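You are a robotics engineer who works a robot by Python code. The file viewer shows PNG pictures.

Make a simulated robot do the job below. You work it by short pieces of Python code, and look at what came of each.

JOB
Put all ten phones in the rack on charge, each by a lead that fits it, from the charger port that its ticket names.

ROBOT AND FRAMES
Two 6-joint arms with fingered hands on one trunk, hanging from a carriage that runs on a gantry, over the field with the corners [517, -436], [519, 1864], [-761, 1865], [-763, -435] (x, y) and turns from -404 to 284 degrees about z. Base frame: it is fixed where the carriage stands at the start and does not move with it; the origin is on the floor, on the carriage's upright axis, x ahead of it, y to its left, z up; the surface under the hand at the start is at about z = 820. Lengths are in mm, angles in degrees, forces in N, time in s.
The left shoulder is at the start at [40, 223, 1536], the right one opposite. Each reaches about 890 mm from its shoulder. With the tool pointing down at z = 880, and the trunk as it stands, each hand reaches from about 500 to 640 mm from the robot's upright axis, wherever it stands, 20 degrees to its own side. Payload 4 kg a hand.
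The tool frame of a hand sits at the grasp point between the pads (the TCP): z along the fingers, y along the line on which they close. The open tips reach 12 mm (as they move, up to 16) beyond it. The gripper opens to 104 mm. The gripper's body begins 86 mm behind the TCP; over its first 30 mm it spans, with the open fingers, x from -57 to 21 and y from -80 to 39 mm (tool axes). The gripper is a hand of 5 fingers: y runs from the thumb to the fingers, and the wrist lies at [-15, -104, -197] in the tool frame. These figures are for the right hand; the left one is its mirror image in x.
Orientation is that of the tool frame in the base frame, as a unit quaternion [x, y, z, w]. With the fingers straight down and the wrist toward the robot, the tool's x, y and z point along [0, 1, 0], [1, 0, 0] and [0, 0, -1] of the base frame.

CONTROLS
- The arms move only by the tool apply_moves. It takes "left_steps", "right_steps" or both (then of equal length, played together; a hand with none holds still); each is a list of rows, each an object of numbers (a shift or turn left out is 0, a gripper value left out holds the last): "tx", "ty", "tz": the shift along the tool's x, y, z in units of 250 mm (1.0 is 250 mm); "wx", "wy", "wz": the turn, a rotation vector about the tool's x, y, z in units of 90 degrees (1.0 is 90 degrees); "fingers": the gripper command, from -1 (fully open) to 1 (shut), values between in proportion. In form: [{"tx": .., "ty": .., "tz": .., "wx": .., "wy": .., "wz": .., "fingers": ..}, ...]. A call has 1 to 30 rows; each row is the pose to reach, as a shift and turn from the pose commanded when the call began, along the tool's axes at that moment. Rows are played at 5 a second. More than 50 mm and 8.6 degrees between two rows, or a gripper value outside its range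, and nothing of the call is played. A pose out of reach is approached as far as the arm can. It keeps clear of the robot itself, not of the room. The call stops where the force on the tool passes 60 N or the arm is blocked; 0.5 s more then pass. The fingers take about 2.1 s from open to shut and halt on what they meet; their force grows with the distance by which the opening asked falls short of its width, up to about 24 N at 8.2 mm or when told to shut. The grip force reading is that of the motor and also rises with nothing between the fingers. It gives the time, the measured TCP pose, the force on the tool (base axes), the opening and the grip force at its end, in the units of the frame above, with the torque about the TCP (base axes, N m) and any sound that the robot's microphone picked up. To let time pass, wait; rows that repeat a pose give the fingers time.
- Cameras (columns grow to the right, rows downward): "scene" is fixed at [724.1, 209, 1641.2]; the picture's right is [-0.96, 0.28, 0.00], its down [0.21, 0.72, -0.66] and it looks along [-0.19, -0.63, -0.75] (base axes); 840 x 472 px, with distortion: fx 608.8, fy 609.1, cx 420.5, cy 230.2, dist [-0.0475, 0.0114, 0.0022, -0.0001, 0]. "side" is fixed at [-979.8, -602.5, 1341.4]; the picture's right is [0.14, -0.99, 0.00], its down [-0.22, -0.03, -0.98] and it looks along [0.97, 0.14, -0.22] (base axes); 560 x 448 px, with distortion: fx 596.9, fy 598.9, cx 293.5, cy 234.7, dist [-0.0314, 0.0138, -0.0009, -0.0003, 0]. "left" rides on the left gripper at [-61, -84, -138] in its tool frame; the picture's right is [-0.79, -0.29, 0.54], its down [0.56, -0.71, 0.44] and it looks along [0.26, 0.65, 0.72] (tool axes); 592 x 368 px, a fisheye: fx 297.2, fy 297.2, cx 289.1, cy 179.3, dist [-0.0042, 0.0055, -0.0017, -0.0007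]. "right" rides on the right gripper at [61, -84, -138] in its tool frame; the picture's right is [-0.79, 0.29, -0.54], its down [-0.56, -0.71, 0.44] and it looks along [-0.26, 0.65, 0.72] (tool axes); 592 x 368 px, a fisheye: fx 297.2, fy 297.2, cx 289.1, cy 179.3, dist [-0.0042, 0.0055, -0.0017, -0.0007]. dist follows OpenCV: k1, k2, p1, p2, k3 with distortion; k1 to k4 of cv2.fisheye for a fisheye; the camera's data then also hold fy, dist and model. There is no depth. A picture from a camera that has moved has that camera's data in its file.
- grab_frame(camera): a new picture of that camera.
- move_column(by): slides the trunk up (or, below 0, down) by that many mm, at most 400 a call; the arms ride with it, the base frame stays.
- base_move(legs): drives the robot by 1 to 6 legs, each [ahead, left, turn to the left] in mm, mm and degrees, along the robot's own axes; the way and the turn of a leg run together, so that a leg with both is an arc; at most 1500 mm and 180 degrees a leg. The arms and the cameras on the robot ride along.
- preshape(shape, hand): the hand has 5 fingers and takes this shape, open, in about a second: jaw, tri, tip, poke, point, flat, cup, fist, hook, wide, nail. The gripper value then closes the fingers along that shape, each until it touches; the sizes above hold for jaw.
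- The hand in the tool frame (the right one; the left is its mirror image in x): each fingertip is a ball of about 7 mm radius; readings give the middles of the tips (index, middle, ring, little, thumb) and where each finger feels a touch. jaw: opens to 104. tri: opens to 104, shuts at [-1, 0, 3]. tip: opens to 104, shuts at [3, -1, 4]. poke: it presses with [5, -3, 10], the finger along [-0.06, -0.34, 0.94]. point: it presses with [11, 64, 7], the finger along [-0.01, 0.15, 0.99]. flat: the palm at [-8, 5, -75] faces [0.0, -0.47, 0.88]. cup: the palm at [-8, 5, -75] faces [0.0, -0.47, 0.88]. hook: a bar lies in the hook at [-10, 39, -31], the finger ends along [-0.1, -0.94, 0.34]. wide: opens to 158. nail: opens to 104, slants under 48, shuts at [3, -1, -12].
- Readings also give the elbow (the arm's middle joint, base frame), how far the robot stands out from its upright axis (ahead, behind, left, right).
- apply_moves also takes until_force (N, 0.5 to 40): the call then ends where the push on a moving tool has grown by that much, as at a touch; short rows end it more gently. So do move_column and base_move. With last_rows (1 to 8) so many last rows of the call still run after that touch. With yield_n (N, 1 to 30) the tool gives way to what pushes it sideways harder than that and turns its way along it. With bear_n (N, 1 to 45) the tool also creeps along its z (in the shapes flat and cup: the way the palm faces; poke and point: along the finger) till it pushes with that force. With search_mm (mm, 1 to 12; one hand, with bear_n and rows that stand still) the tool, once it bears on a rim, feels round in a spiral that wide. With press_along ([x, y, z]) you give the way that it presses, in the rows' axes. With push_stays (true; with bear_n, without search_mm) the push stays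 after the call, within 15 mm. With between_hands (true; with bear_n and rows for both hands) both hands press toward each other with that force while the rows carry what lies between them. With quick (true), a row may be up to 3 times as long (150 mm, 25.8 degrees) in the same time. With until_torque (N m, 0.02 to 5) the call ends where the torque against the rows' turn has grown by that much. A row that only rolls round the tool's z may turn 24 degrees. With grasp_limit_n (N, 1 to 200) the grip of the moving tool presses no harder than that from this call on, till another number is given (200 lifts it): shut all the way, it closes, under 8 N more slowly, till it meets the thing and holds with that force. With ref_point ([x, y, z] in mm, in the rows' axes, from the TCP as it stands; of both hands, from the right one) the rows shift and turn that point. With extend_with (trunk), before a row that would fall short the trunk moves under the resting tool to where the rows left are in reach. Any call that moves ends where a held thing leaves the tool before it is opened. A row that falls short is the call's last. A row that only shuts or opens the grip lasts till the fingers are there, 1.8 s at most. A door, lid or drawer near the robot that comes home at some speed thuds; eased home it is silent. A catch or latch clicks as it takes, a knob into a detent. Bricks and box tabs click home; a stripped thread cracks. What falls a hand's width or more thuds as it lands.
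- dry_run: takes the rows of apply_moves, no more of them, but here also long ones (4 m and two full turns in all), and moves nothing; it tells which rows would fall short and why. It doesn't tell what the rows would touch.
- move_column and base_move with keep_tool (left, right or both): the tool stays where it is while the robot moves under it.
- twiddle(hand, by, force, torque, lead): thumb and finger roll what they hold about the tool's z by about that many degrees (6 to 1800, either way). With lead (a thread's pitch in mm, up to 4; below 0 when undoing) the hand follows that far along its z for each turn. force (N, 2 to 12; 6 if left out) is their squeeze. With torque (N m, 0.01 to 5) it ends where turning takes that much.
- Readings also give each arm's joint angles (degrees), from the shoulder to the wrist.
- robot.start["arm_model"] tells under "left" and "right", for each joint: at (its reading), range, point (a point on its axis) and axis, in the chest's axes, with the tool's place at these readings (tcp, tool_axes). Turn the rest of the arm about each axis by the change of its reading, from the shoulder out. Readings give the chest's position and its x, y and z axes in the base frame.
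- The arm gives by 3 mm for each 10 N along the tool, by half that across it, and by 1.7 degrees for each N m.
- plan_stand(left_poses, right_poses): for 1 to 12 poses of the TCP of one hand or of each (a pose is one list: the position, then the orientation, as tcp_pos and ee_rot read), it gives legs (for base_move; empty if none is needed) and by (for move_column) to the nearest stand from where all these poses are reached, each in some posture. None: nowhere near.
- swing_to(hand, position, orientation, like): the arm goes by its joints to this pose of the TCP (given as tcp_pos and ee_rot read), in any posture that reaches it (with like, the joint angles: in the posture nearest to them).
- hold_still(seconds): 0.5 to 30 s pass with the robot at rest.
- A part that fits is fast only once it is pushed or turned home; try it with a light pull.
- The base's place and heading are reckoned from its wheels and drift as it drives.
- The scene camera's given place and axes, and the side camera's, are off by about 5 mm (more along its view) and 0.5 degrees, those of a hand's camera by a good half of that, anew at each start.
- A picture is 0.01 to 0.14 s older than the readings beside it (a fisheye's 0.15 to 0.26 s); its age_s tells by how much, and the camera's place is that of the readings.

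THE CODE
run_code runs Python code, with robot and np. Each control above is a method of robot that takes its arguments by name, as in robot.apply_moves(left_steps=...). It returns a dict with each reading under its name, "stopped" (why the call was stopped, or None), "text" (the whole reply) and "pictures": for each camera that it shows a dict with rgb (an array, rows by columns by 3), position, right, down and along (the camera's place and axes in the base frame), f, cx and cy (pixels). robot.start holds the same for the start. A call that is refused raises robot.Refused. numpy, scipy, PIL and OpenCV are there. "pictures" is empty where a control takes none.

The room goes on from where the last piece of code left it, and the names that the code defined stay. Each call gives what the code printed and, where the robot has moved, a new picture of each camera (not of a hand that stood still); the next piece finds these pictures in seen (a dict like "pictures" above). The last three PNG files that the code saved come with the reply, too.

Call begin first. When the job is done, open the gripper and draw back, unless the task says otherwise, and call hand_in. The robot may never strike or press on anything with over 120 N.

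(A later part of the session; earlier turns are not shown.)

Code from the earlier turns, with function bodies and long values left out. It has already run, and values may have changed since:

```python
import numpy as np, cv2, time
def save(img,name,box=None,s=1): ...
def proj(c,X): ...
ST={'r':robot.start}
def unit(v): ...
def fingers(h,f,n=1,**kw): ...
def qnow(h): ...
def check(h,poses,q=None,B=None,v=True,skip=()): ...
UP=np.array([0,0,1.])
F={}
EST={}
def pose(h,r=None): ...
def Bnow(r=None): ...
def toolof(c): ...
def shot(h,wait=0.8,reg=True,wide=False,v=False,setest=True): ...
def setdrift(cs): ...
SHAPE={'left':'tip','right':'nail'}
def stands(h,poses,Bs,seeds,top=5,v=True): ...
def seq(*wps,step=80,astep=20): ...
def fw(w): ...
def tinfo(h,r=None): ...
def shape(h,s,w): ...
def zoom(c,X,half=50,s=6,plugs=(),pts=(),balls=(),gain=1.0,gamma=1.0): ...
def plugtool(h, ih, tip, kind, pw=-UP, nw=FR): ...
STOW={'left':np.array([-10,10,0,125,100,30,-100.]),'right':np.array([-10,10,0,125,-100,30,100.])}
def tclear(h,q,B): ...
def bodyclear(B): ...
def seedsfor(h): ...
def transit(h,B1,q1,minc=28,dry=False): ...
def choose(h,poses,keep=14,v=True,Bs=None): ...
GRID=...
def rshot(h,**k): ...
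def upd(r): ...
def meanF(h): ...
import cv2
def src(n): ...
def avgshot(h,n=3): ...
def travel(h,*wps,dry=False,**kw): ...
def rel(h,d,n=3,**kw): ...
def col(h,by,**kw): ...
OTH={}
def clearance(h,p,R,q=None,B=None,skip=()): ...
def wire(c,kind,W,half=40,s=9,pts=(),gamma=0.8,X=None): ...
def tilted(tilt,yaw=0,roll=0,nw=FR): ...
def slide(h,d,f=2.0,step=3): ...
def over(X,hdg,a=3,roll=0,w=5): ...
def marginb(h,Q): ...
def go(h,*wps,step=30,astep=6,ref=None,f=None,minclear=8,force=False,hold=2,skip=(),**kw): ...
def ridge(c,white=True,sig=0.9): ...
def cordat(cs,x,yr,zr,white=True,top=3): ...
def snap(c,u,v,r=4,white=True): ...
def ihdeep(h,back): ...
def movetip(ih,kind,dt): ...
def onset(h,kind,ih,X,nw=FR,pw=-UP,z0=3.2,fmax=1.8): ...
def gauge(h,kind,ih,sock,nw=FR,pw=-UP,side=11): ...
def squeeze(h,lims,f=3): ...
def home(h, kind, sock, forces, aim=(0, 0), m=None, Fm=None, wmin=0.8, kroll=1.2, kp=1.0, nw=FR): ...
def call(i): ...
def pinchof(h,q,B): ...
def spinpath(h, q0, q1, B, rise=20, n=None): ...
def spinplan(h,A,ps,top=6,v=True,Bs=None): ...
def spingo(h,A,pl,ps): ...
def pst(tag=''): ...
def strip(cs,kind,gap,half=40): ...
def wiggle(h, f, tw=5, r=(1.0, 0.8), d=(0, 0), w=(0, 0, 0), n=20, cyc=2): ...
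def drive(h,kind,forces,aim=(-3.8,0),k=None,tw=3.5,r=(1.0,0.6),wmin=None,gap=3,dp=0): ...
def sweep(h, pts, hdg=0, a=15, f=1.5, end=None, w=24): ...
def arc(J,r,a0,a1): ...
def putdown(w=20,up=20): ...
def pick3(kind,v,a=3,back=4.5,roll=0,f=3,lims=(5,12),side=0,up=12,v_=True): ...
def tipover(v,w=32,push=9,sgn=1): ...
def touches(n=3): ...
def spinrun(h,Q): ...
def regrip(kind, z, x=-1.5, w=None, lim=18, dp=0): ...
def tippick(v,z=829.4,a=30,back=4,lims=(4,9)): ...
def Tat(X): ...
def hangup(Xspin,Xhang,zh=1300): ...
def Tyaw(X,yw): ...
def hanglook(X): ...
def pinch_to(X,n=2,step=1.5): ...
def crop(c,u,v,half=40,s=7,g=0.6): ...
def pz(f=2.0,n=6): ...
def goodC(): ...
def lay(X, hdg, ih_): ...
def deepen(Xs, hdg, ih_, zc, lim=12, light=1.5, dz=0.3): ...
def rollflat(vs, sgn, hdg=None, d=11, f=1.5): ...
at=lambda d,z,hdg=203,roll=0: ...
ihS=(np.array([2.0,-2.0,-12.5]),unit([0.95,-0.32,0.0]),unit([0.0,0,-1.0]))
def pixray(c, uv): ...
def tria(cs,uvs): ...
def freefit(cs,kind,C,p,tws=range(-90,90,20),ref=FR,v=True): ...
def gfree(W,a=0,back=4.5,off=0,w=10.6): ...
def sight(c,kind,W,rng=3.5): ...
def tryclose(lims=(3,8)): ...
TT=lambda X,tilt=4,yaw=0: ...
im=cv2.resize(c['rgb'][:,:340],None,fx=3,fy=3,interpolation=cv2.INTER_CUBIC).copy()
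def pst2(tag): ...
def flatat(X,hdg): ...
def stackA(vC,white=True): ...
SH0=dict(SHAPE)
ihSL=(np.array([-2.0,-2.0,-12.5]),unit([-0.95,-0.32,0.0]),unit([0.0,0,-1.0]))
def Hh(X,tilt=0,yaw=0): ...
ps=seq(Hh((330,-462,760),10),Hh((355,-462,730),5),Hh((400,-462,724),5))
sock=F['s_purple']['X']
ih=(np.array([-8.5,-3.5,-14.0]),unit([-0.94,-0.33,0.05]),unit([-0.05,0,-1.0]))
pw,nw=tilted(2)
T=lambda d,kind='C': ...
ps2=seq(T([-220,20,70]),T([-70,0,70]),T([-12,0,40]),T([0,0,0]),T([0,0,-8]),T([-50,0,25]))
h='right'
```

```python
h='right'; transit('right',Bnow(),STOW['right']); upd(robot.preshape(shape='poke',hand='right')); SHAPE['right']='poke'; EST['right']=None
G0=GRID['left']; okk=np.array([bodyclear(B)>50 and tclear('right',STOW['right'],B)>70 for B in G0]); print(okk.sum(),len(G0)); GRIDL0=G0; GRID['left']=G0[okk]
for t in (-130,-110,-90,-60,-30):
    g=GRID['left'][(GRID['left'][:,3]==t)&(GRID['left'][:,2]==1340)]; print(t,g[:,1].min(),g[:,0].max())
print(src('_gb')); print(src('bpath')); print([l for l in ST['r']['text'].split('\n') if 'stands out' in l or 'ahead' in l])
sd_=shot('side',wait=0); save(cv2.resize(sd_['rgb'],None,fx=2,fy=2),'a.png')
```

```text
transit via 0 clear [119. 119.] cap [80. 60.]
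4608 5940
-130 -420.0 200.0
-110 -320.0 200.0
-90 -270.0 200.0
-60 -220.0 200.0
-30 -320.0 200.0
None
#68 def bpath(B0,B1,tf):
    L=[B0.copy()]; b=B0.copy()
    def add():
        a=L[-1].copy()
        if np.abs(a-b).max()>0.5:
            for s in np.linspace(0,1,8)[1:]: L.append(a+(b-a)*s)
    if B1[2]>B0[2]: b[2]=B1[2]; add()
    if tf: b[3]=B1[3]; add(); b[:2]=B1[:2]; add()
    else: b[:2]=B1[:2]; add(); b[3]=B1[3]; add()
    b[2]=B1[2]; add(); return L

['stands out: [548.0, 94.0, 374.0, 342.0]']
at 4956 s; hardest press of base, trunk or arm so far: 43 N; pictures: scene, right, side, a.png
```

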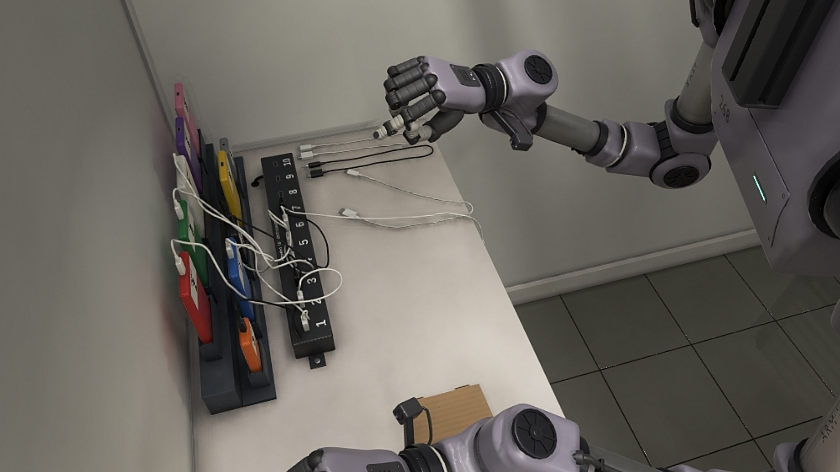

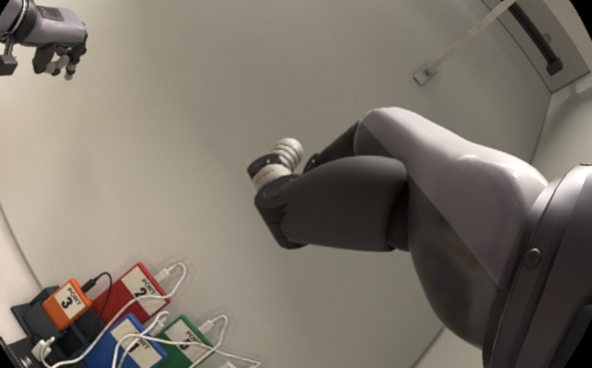

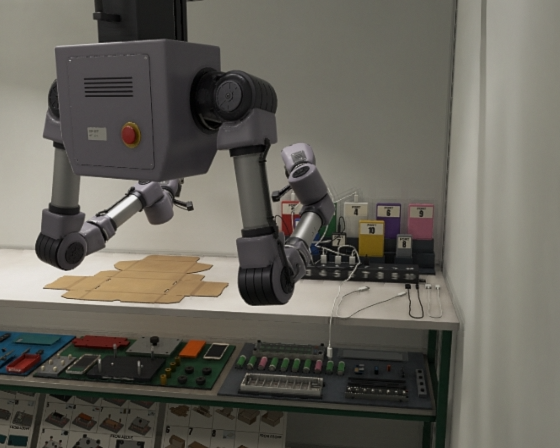

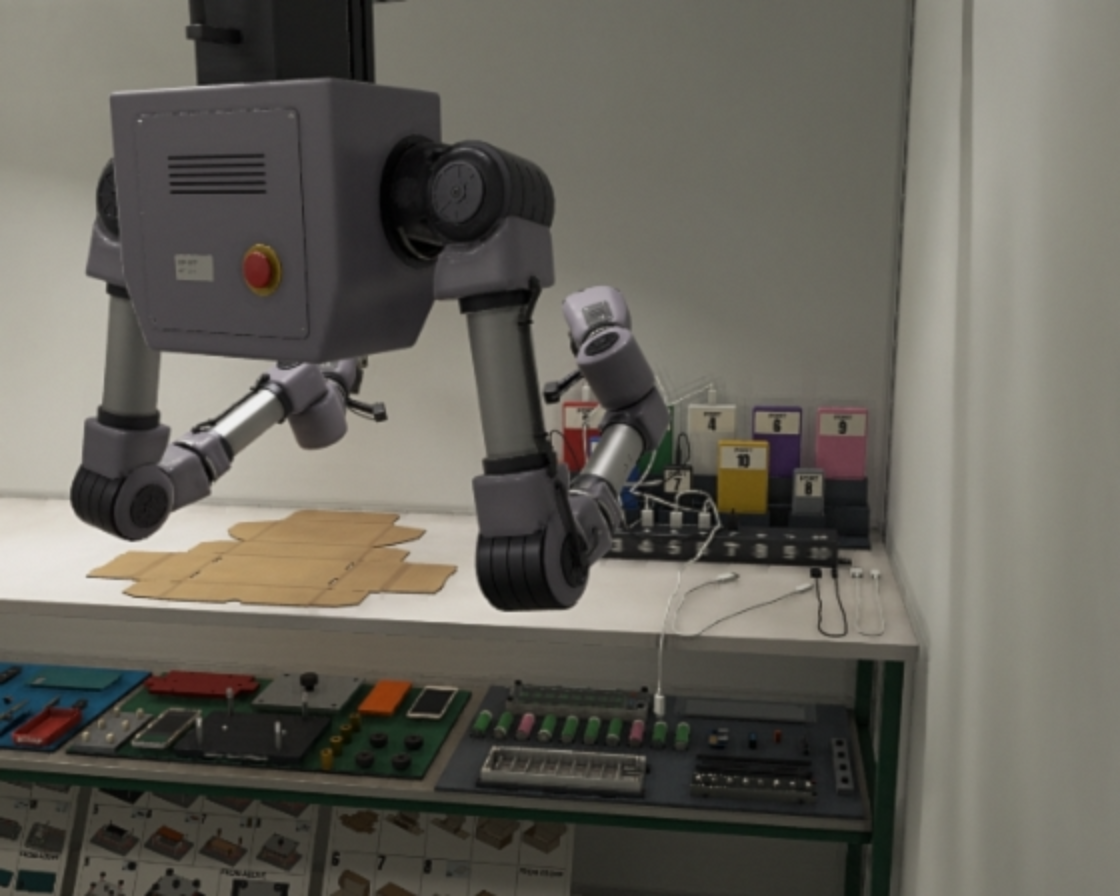

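```python
h='left'; shape(h,'nail',24); tinfo(h)
ps=seq(Hh((300,-462,880),15),Hh((310,-462,780),10),Hh((355,-462,730),5),Hh((400,-462,724),5))
B,q=choose(h,ps); transit(h,B,q,dry=True)
```

```text
l w 24.6 g 0.1 F [0.06, -0.01, -0.31] I [-7.6, 17.9, -12.5] T [-0.2, -20.0, -13.0] touch None [] 
stand 22 [ -50.  -20. 1340. -120.] margin 22 clear 143 q5 81 [ -28   21  112  110   93 -149] [  -7   17   47   94   81 -111]
transit via 0 clear [110. 110.] cap [80. 60.]
at 4960 s; hardest press of base, trunk or arm so far: 43 N; pictures: scene, left, side
```

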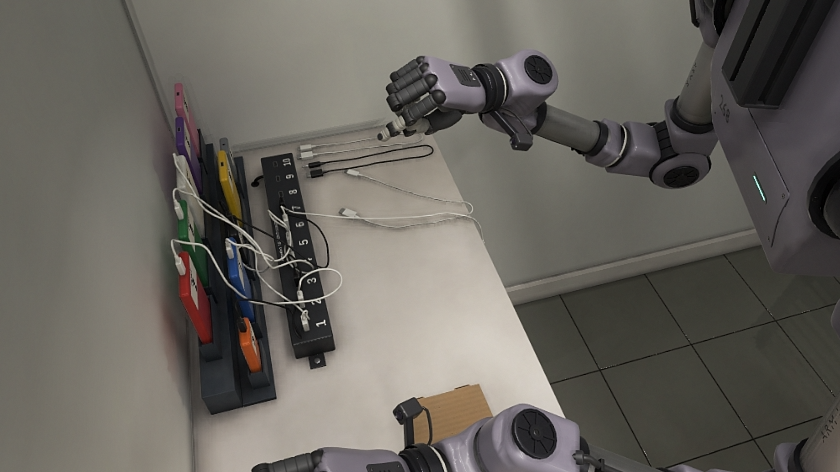

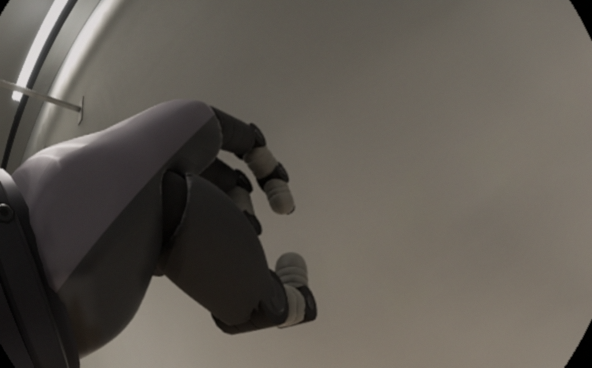

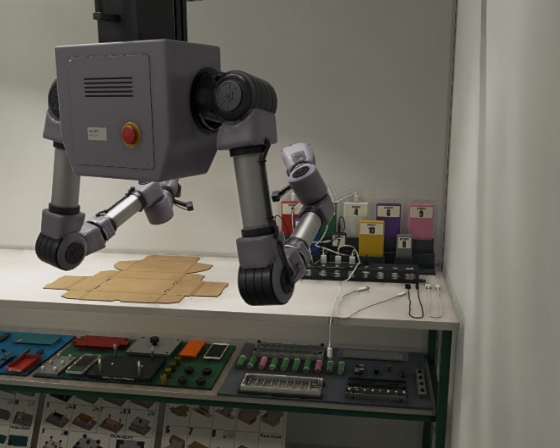

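```python
print([ (j['range']) for j in robot.start['arm_model']['left']['joints']] if 'joints' in robot.start['arm_model']['left'] else robot.start['arm_model']['left'].keys())
for sd in ([0,20,0,70,110,80,-140],[0,20,0,70,-70,-70,30]):
    print(sd); stands(h,ps,GRID[h],[np.array(sd,float)],top=2); stands(h,ps2,GRID[h],[np.array(sd,float)],top=2)
```

```text
dict_keys(['at', 'range', 'point', 'axis', 'slides', 'tcp', 'tool_axes'])
[0, 20, 0, 70, 110, 80, -140]
22 [ -50.  -20. 1340. -120.] margin 22 clear 143 q5 81 [ -28   21  112  110   93 -149] [  -7   17   47   94   81 -111]
20 [ -50.  -70. 1340. -120.] margin 20 clear 135 q5 83 [ -35   17  116  105   92 -147] [ -15   15   55   94   83 -112]
31 [ 100. -270. 1540. -100.] margin 31 clear 136 q5 53 [ -35   38  109  111   80 -140] [ -23   45   72  110   63 -116]
30 [ 200. -220. 1590. -110.] margin 30 clear 123 q5 63 [ -29   23  102  100   82 -142] [ -22   36   70  108   71 -118]
[0, 20, 0, 70, -70, -70, 30]
21 [   0.  -20. 1340. -130.] margin 21 clear 135 q5 85 [-30  13  91 -74 -94  53] [ -9  14  23 -81 -85  93]
20 [ -50.  -70. 1340. -130.] margin 20 clear 150 q5 84 [-41  14  95 -72 -95  60] [-17  15  26 -80 -84  98]
46 [ 150. -120. 1390. -100.] margin 46 clear 92 q5 48 [-10  32  98 -68 -69  25] [-10  48  70 -65 -56  53]
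45 [ 150.  -70. 1340. -100.] margin 48 clear 91 q5 44 [  1  31  96 -64 -67  15] [  0  48  68 -62 -52  43]
at 4960 s; hardest press of base, trunk or arm so far: 43 N; pictures: none, as the robot has not moved
```

```python
ps=seq(Hh((300,-462,850),15),Hh((310,-462,780),10),Hh((355,-462,730),5),Hh((400,-462,724),5))
out=stands(h,ps,GRID[h],[np.array([0,20,0,70,-70,-70,30.])],top=3); o=out[0]
transit(h,o[1],o[5]); go(h,ps[0]); c1=rshot(h,wide=True); print(c1['n'],Bnow(),np.round(qnow(h)))
if c1['n']>=5: setdrift([c1])
save(cv2.resize(c1['rgb'],None,fx=2,fy=2),'a.png')
```

```text
22 [ -50.  -70. 1340. -130.] margin 22 clear 150 q5 84 [-38  13  87 -73 -93  64] [-17  15  26 -80 -84  98]
21 [   0.  -20. 1340. -130.] margin 21 clear 136 q5 85 [-28  11  84 -75 -92  58] [ -9  14  23 -81 -85  93]
20 [ -50.  -70. 1340. -120.] margin 20 clear 144 q5 83 [-30  10  85 -82 -85  59] [-11  14  25 -91 -83  94]
transit via 0 clear [110. 110.] cap [80. 60.]
0 [ -51.28  -70.19 1338.4  -128.3 ] [-37.  13.   0.  88. -74. -92.  63.]
at 4976 s; hardest press of base, trunk or arm so far: 43 N; pictures: scene, right, left, side, a.png
```

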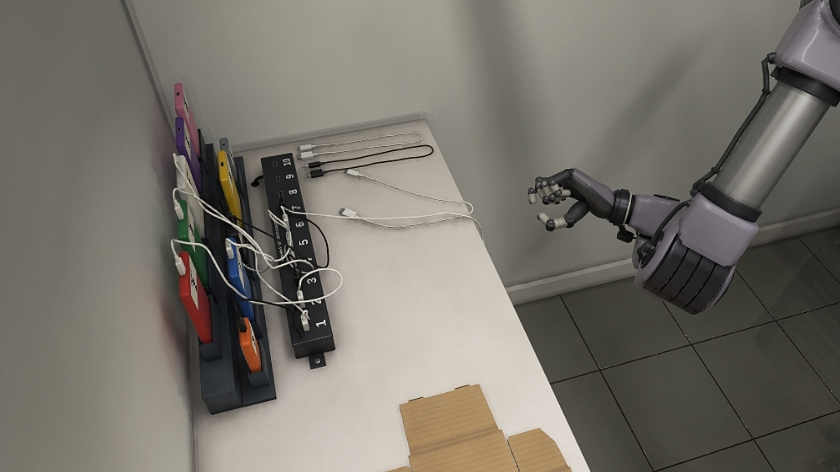

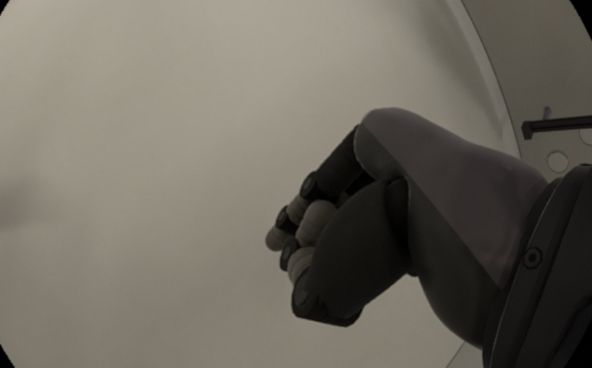

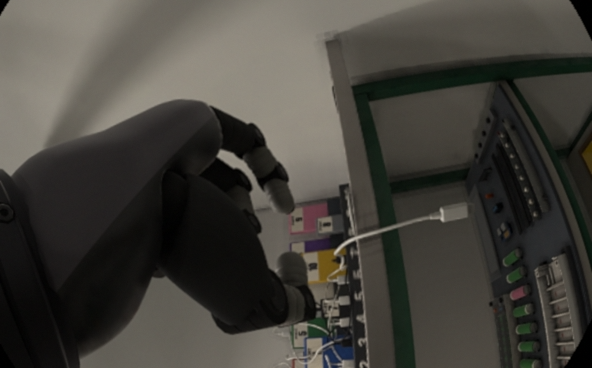

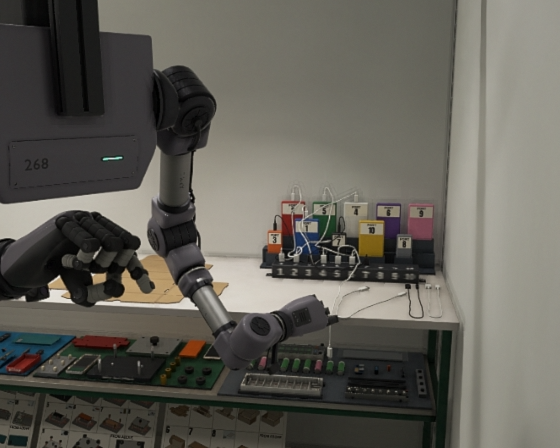

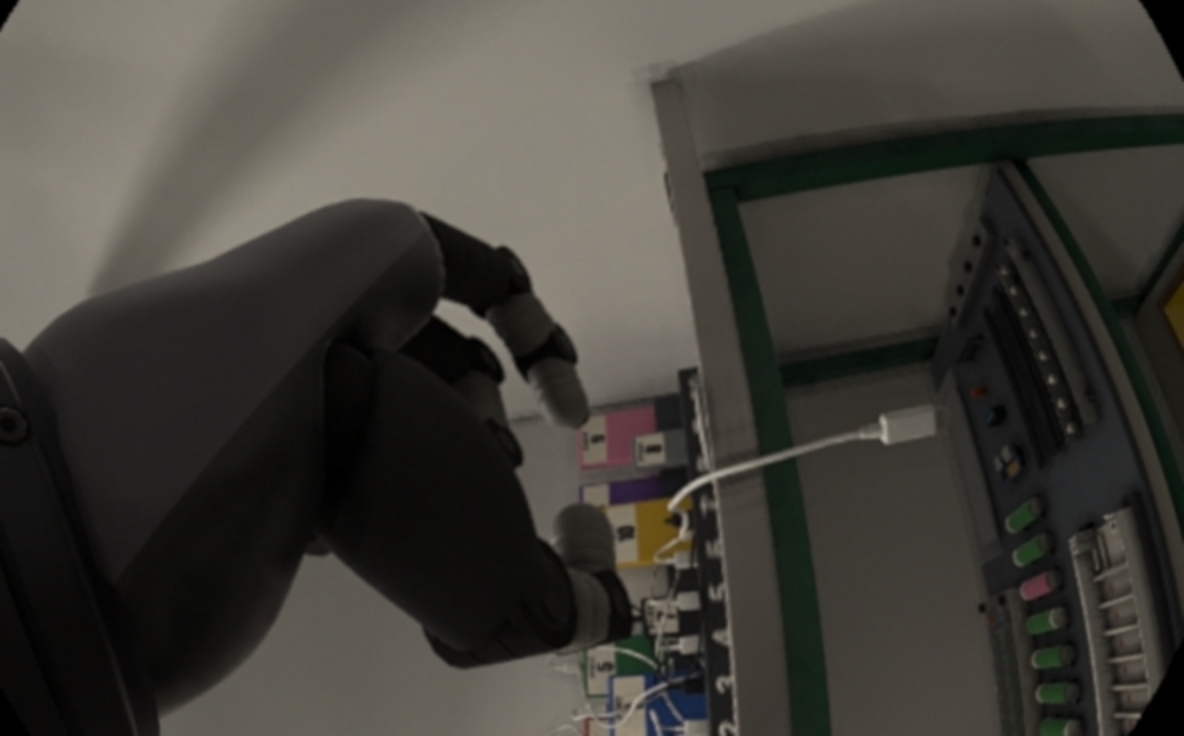

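```python
go(h,Hh((330,-462,900),25),Hh((430,-462,960),35),step=20); c1=rshot(h,wide=True); print(c1['n'])
if c1['n']>=5: setdrift([c1])
im=cv2.resize(c1['rgb'],None,fx=2,fy=2).copy()
for k_,f_ in F.items():
    q=proj(c1,f_['X'])*2+0.5
    if 0<q[0]<1184 and 0<q[1]<736: cv2.circle(im,tuple(int(x) for x in q),2,(0,255,0),-1)
save(im,'a.png')
```

```text
Traceback (most recent call last):
  File "code516", line 1, in <module>
    go(h,Hh((330,-462,900),25),Hh((430,-462,960),35),step=20); c1=rshot(h,wide=True); print(c1['n'])
    ~~^^^^^^^^^^^^^^^^^^^^^^^^^^^^^^^^^^^^^^^^^^^^^^^^^^^^^^^
  File "code295", line 10, in go
    if not force and (o['bad'] or o['clear'][0]<min(minclear,c0-0.5) or o['jump']>45): raise RuntimeError('path refused %s'%o)
                                                                                       ^^^^^^^^^^^^^^^^^^^^^^^^^^^^^^^^^^^^^^^
RuntimeError: path refused {'n': 9, 'bad': (6, 35), 'margin': 0, 'jump': 38, 'clear': (107.7, 'table', 10, 4), 'q': array([ -66.,   81.,    0.,  130.,   -9., -115.,  126.])}
at 4976 s; hardest press of base, trunk or arm so far: 43 N; pictures: none, as the robot has not moved
```

```python
def marks(c,s=2,extra=()):
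    im=cv2.resize(c['rgb'],None,fx=s,fy=s,interpolation=cv2.INTER_CUBIC).copy()
    for X in [f_['X'] for f_ in F.values()]+list(extra):
        q=(proj(c,np.array(X,float))+0.5)*s-0.5
        if 0<q[0]<im.shape[1] and 0<q[1]<im.shape[0]: cv2.circle(im,tuple(int(x) for x in q),2,(0,255,0),-1)
    return im
cs=[c1]
for X,tl,yw in (((310,-462,770),8,0),((315,-440,735),5,-12),((315,-485,745),5,-2)):
    try: go(h,Hh(X,tl,yw),step=15,minclear=10); upd(robot.hold_still(seconds=0.8)); cs.append(avgshot(h))
    except RuntimeError as e: print(e)
save(marks(c1,3,[(412,y,820) for y in range(-780,-380,20)])[450:,750:1500],'a.png')
save(np.vstack([np.hstack([k['rgb'] for k in cs[:2]]),np.hstack([k['rgb'] for k in cs[2:4]])]),'b.png'); print([np.round(proj(k,np.array([400,-462,720.]))) for k in cs])
```

```text
[array([478., 251.]), array([398., 261.]), array([359., 267.]), array([377., 302.])]
at 4986 s; hardest press of base, trunk or arm so far: 43 N; pictures: scene, left, side, a.png, b.png
```

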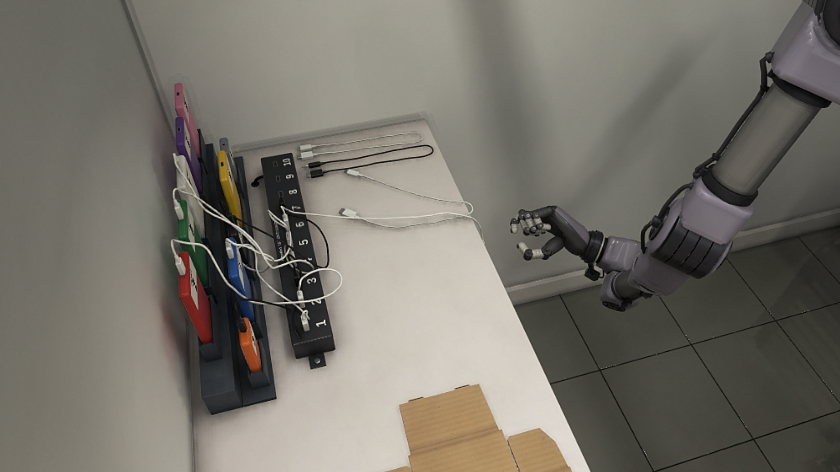

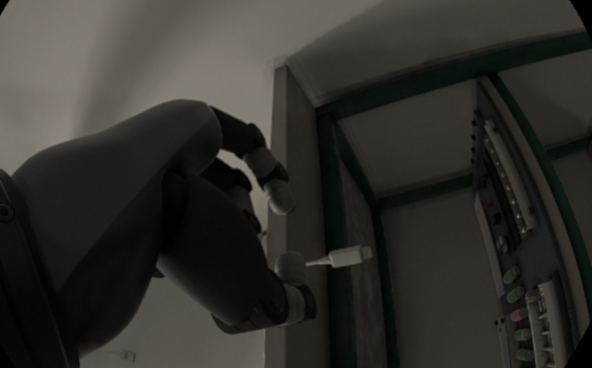

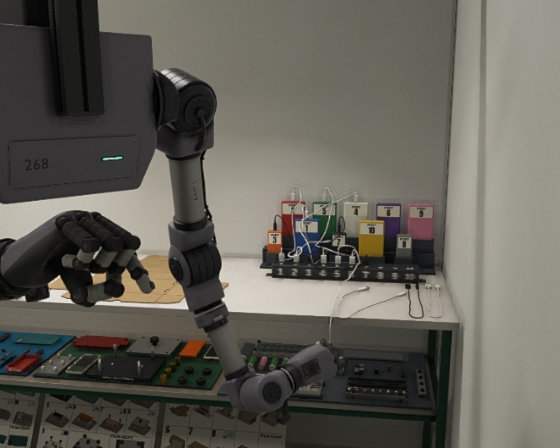

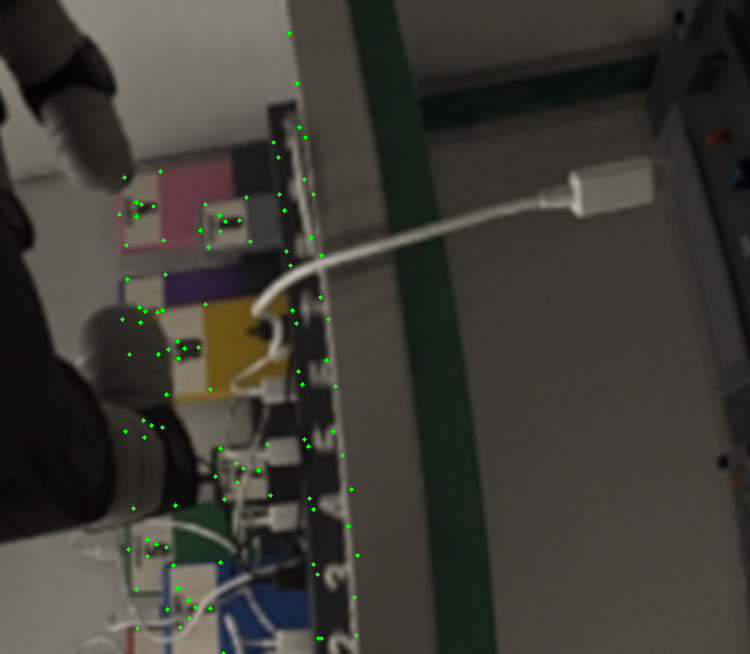

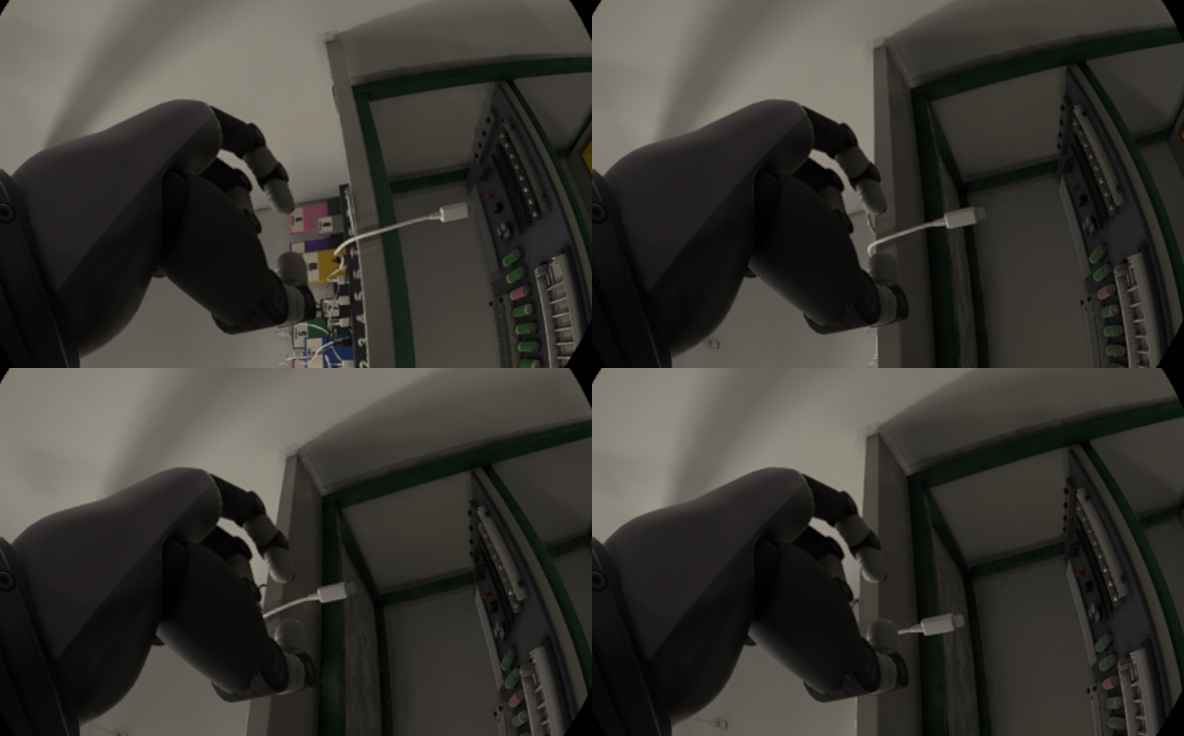

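```python
Xc,e1=tria(cs,[(454,212),(960-592,216),(331,593-368),(936-592,625-368)]); print(Xc,e1)
Xr,e2=tria(cs,[(430,217),(935-592,222),(308,598-368),(909-592,631-368)]); print(Xr,e2)
Wp=freefit(cs,'C',Xc,unit(Xc-Xr),tws=range(-60,61,20)); print(Wp)
save(np.hstack([wire(k,'C',Wp,36,6,gamma=0.6) for k in cs]),'a.png')
```

```text
[ 384.58 -495.25  736.45] [[0.3, -1.8], [-1.2, 2.2], [0.2, -0.0], [0.8, -0.3]]
[ 384.58 -494.97  756.84] [[0.8, -1.6], [-2.1, 2.2], [-0.1, 0.5], [1.5, -1.0]]
[(0.296, [0.2, 0.0, -0.4, 44.1, 2.6, 0.0]), (0.295, [0.4, -0.4, 0.4, 44.1, 3.1, -0.0]), (0.295, [0.2, -0.5, -0.5, 10.9, 2.4, 1.8]), (0.293, [0.2, -0.4, -0.7, 10.9, 1.5, 1.4])]
(array([ 384.94, -495.29,  736.29]), array([ 0.04, -0.03, -1.  ]), array([-0.72,  0.7 , -0.05]))
at 4986 s; hardest press of base, trunk or arm so far: 43 N; pictures: a.png
```

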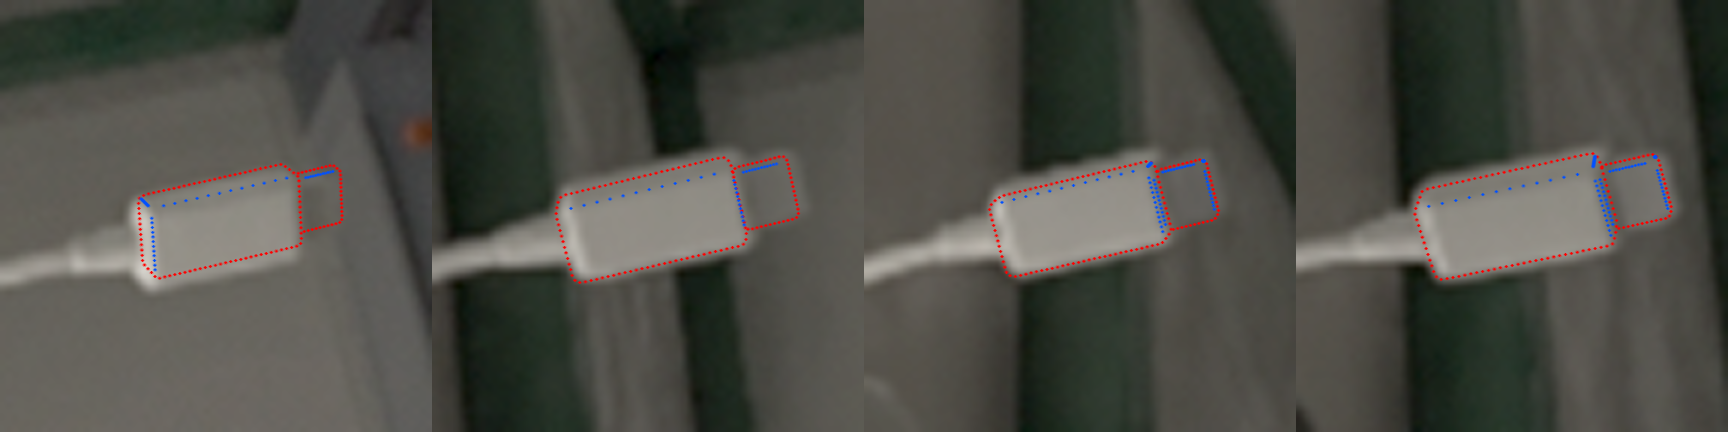

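```python
def Hv(X,back,tilt,yaw): p_,R_=Hh(X,tilt,yaw); return p_+back*tilted(tilt,yaw)[1],R_
X0=np.array([385,-495,741.]); cs2=[]
for yw in (25,-40):
    travel(h,Hv(X0,60,8,yw),Hv(X0,45,5,yw),minclear=10); upd(robot.hold_still(seconds=0.8)); cs2.append(avgshot(h))
print(Bnow())
save(np.hstack([zoom(k,Wp[0],40,9,gamma=0.6) for k in cs2]),'a.png')
```

```text
stand None poses 3 score 15 [  3  15  17 -62 -94  83]
  stand None poses 6 score 24 [ -32   19   39 -116  -81  110]
[ -51.28  -70.19 1338.4  -128.3 ]
at 4995 s; hardest press of base, trunk or arm so far: 43 N; pictures: scene, left, side, a.png
```

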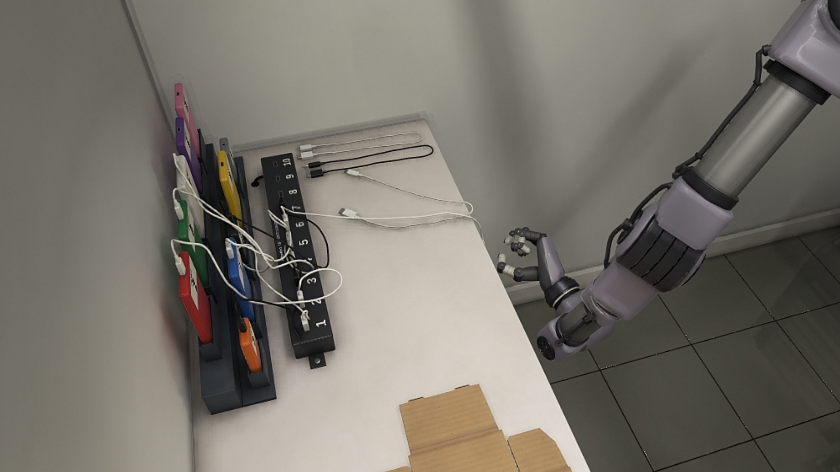

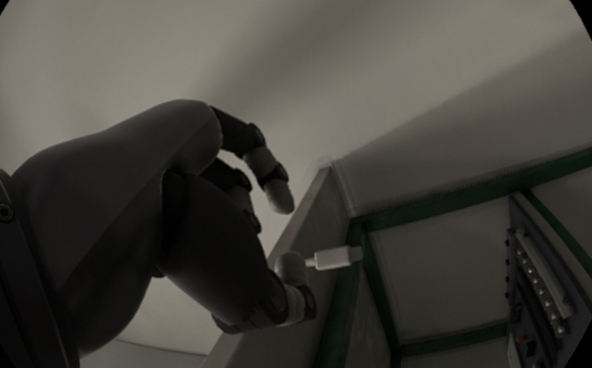

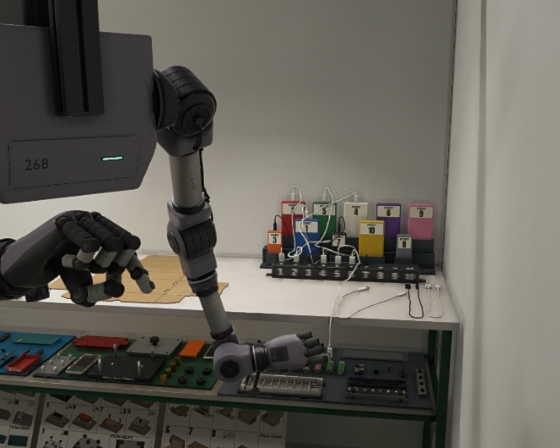

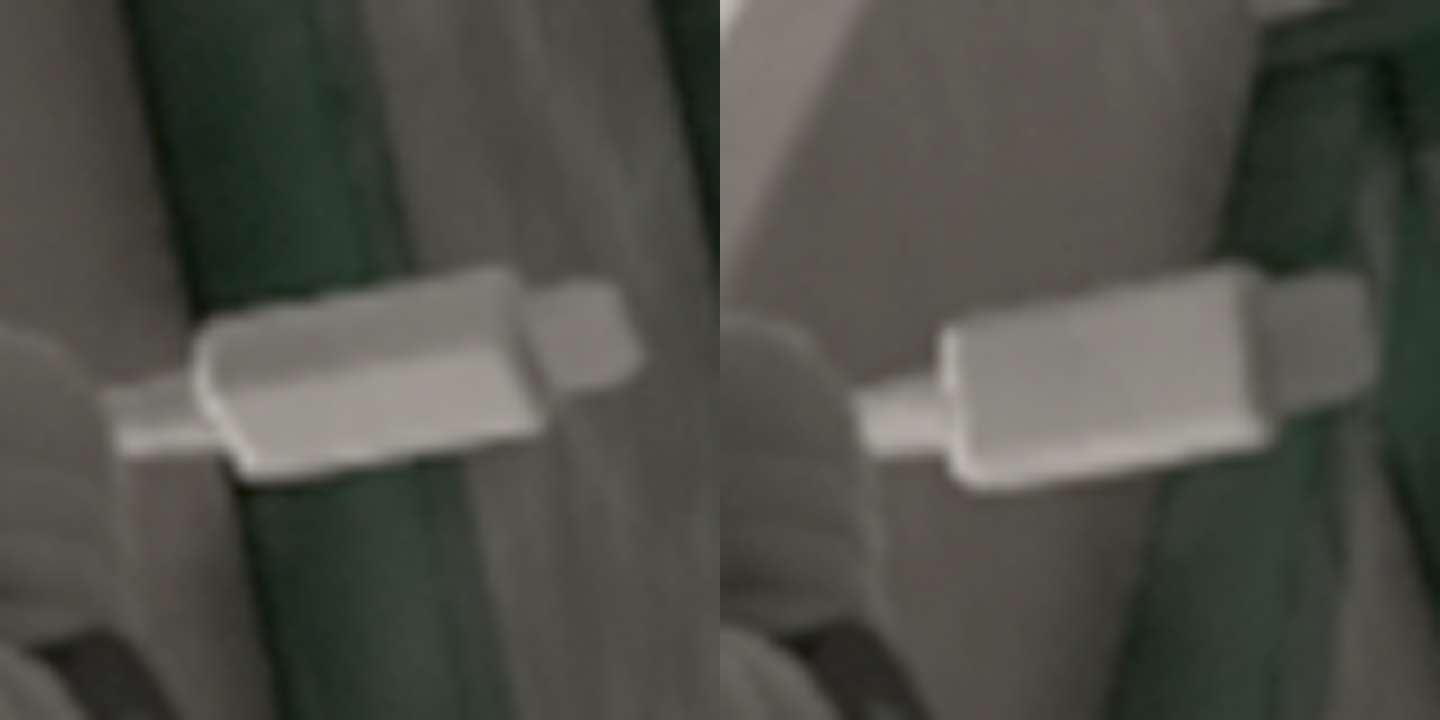

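```python
print(src('_clear0')); print(src('spheres'))
Wp=freefit(cs[1:]+cs2,'C',Wp[0],Wp[1],tws=(35,50,60)); print(Wp)
ims=[wire(k,'C',Wp,36,7,gamma=0.6) for k in cs2+cs[3:]]; save(np.hstack(ims),'a.png')
for a in (-5,5,15,25):
    g=gfree(Wp,a); print(a,clearance(h,*g),check(h,seq(pose(h),g),v=False))
```

```text
None
#204 def spheres(h,p,R,q=None,B=None):
    S_=(HSP if SHAPE[h]=='poke' else HSN).copy()
    if h=='left': S_[:,0]*=-1
    C=S_[:,:3]@R.T+p; r=S_[:,3]
    if q is not None:
        pts=fkb(h,np.array(q)[None])[2][0]@Rz(B[3]).T+B[:3]
        sh,el,wr=pts[1],pts[2],pts[4]
        ex=[(sh,95),(sh*.5+el*.5,65),(el,85),(el*.7+wr*.3,70),(el*.4+wr*.6,50),(el*.15+wr*.85,55)]
        C=np.vstack([C,[e[0] for e in ex]]); r=np.concatenate([r,[e[1] for e in ex]])
    return C,r

[(0.298, [0.3, -0.4, 0.6, 44.4, 1.5, -1.1]), (0.296, [0.3, -0.7, 1.0, 43.9, 0.1, -0.9]), (0.293, [0.3, -0.8, 1.1, 40.0, -0.7, -0.8])]
(array([ 384.35, -494.89,  735.94]), array([ 0.07, -0.02, -1.  ]), array([-0.71,  0.7 , -0.07]))
-5 (3.3, 'table', 9) {'n': 2, 'bad': (1, 72), 'margin': 0, 'jump': 37, 'clear': (3.3, 'table', 9, 1), 'q': array([ -10.,   22.,    0.,    2., -128.,  -98.,  124.])}
5 (4.7, 'table', 9) {'n': 2, 'bad': None, 'margin': 22, 'jump': 14, 'clear': (4.7, 'table', 9, 1), 'q': array([ -27.,   23.,    0.,   24., -122.,  -82.,  115.])}
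15 (5.5, 'table', 9) {'n': 2, 'bad': None, 'margin': 30, 'jump': 11, 'clear': (5.5, 'table', 9, 1), 'q': array([ -36.,   25.,    0.,   42., -117.,  -69.,  113.])}
25 (5.7, 'table', 9) {'n': 2, 'bad': None, 'margin': 23, 'jump': 21, 'clear': (5.7, 'table', 9, 1), 'q': array([ -43.,   28.,    0.,   53., -111.,  -59.,  114.])}
at 4995 s; hardest press of base, trunk or arm so far: 43 N; pictures: a.png
```

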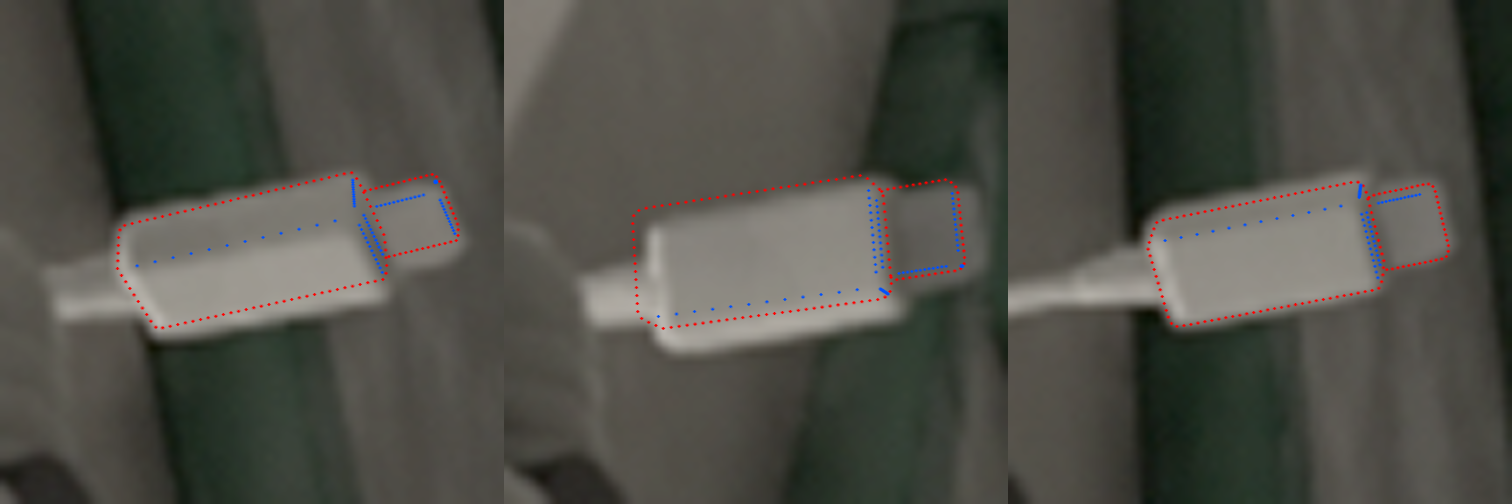

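```python
go(h,gfree(Wp,7,off=40),gfree(Wp,7,off=22),step=6,minclear=0); upd(robot.hold_still(seconds=1.5))
def coltri(W,zs=(22,0,-18.),v=True):
    cs=[]; z0=0
    for z in zs:
        col(h,z-z0); z0=z; upd(robot.hold_still(seconds=0.8)); c=avgshot(h); cs.append(c)
    col(h,-z0); upd(robot.hold_still(seconds=0.8))
    Wq=freefit(cs,'C',W[0],W[1],tws=(-5,5),ref=W[2]); uv=[sight(c,'C',Wq) for c in cs]; X1,e1=tria(cs,[u_[0] for u_ in uv])
    P0=np.mean([c['position']-z*UP for c,z in zip(cs,zs)],0); cs2=[dict(c,position=P0+z*UP,right=cs[1]['right'],down=cs[1]['down'],along=cs[1]['along']) for c,z in zip(cs,zs)]
    X2,e2=tria(cs2,[u_[0] for u_ in uv]); tl=toolof(cs2[1]); it=lambda X:np.round(tl[1].T@(X-tl[0]),1)
    print('z read',[round(float(c['position'][2]-cs[1]['position'][2]),1) for c in cs],'fit',it(Wq[0]),'read',it(X1),e1,'cmd',it(X2),e2,'axes',np.round(tl[1].T@Wq[1],2),np.round(tl[1].T@Wq[2],2))
    save(np.hstack([wire(k,'C',Wq,40,7,gamma=0.7) for k in cs]),'a.png'); return (X2,Wq[1],Wq[2]),tl,cs
Wq,tl,cs=coltri(Wp)
```

```text
[(0.241, [1.2, -1.2, 1.6, -3.0, -1.4, 0.5]), (0.237, [0.9, -0.9, 0.6, -4.1, 3.0, 2.4])]
z read [20.6, 0.0, -18.4] fit [-10.5  -5.4   5.9] read [-11.4  -7.2   2.5] [[0.4, 0.4], [-0.4, 0.3], [0.1, -0.7]] cmd [-10.9  -6.5   4. ] [[0.9, -0.6], [-1.9, 0.6], [1.1, -0.0]] axes [-0.96 -0.25  0.09] [-0.1   0.02 -0.99]
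at 5007 s; hardest press of base, trunk or arm so far: 43 N; pictures: scene, left, side, a.png
```

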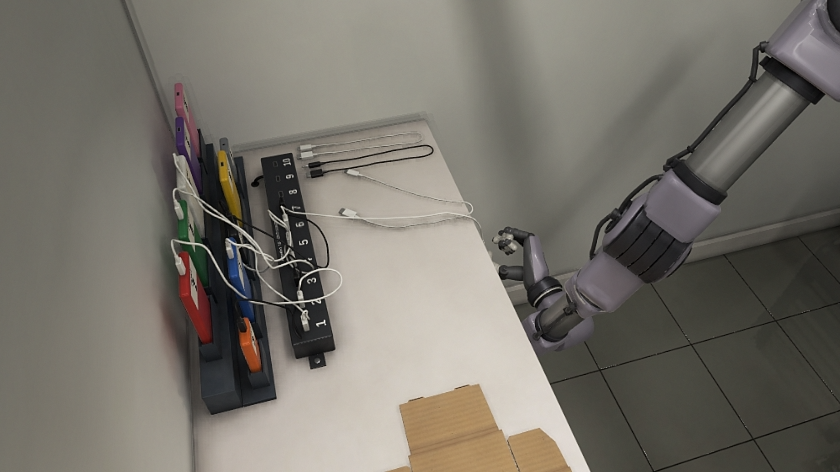

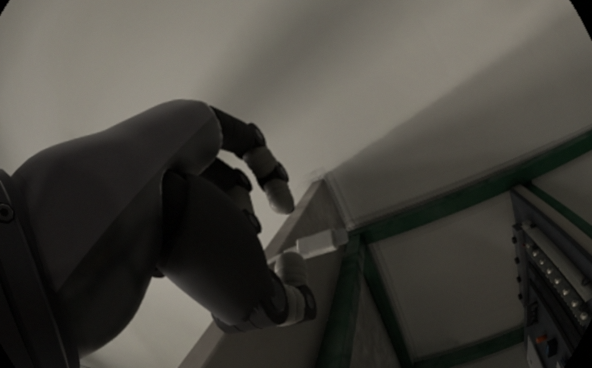

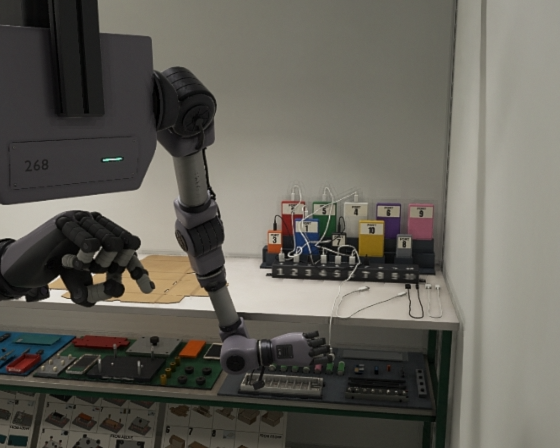

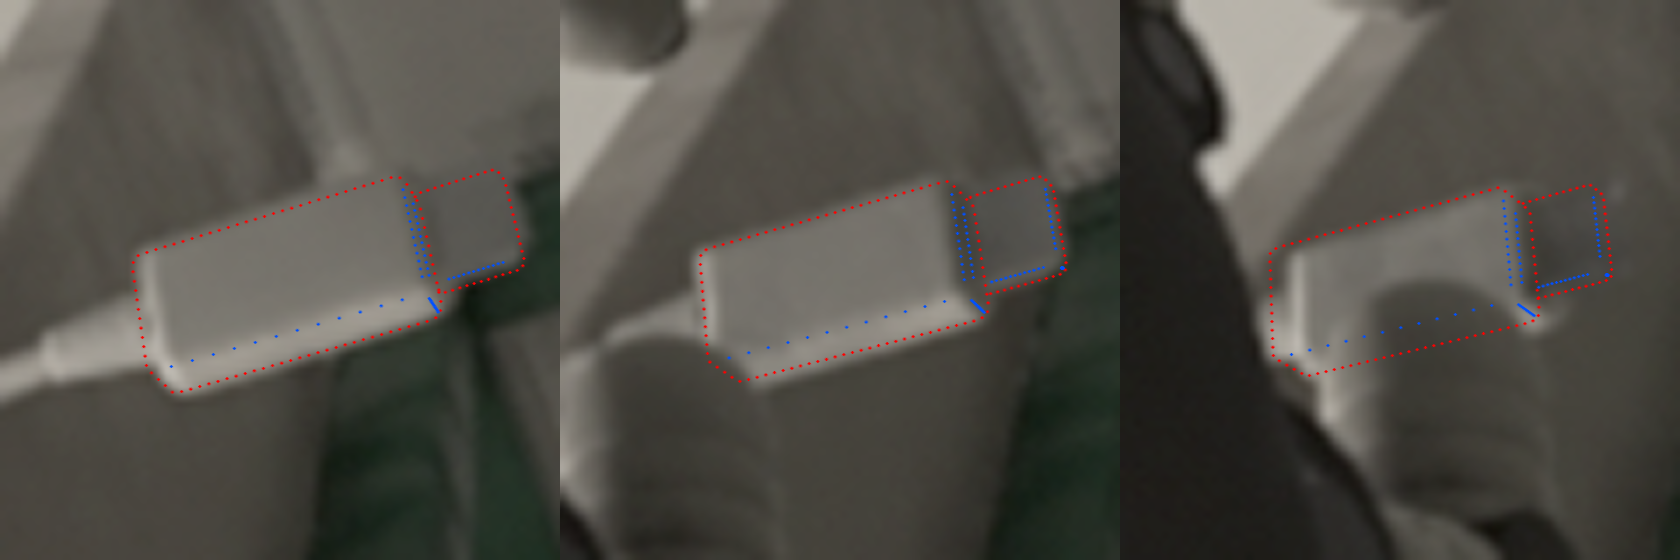

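```python
Wq,tl,cs=coltri(Wq,zs=(-5.,0,15,30,45))
```

```text
[(0.272, [-1.0, -0.0, 0.1, 16.1, -4.1, 1.4]), (0.268, [-1.5, 1.0, -1.0, -0.9, -1.1, 0.8])]
z read [-2.9, 0.0, 16.4, 31.8, 46.1] fit [-10.6  -6.6   4.6] read [-9.5 -3.6 11. ] [[1.4, -1.0], [-1.8, 1.3], [0.5, 0.8], [0.7, -0.2], [-0.7, -1.0]] cmd [-9.5 -3.7 10.9] [[-0.4, 0.2], [0.5, -0.4], [-0.4, -0.0], [0.1, 0.1], [0.1, 0.1]] axes [-0.97 -0.23  0.02] [ 0.03 -0.23 -0.97]
at 5021 s; hardest press of base, trunk or arm so far: 43 N; pictures: scene, side
```

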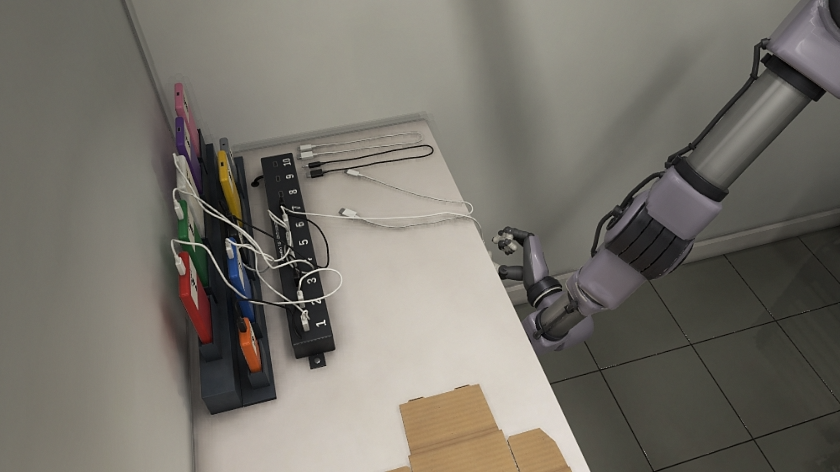

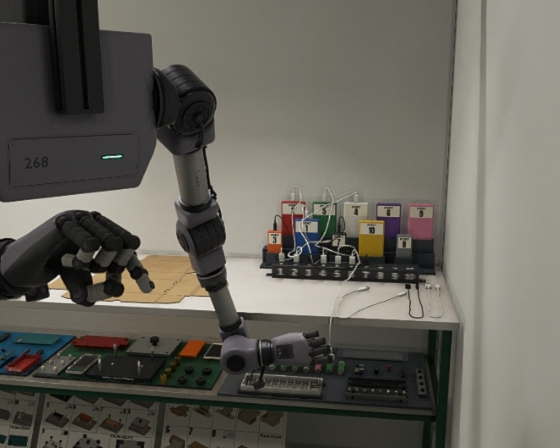

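```python
Xp=Wq[0]; C_=tl[1].T@(Xp-tl[0]); goal=np.array([-8.0,-1.2,-10.8]); d=C_-goal; print(d)
rel(h,tl[1]@d,n=6); upd(robot.hold_still(seconds=1.0)); c3=avgshot(h); tl3=toolof(c3); print('now',tl3[1].T@(Xp-tl3[0]),meanF(h))
fingers(h,fw(15),3); upd(robot.hold_still(seconds=1.0)); c3b=avgshot(h); print(ST['r'][h+'_fingertips'])
W_=(Xp,Wp[1],Wp[2]); print(sight(c3,'C',W_))
save(np.hstack([wire(k,'C',W_,45,8,gamma=0.7) for k in (c3,c3b)]),'a.png')
```

```text
[-1.51 -2.48 21.69]
now [ -6.5    1.   -10.28] [ 0.3  -0.06 -0.12]
[[-7.4, 14.1, -11.6], [10.1, -3.5, -47.4], [25.3, -7.5, -55.8], [41.3, -10.0, -62.4], [-1.2, -17.0, -13.0]]
(array([288.38, 233.43]), np.float64(0.2215550982861003), array([-1.65, -1.06]))
at 5029 s; hardest press of base, trunk or arm so far: 43 N; pictures: scene, left, side, a.png
```

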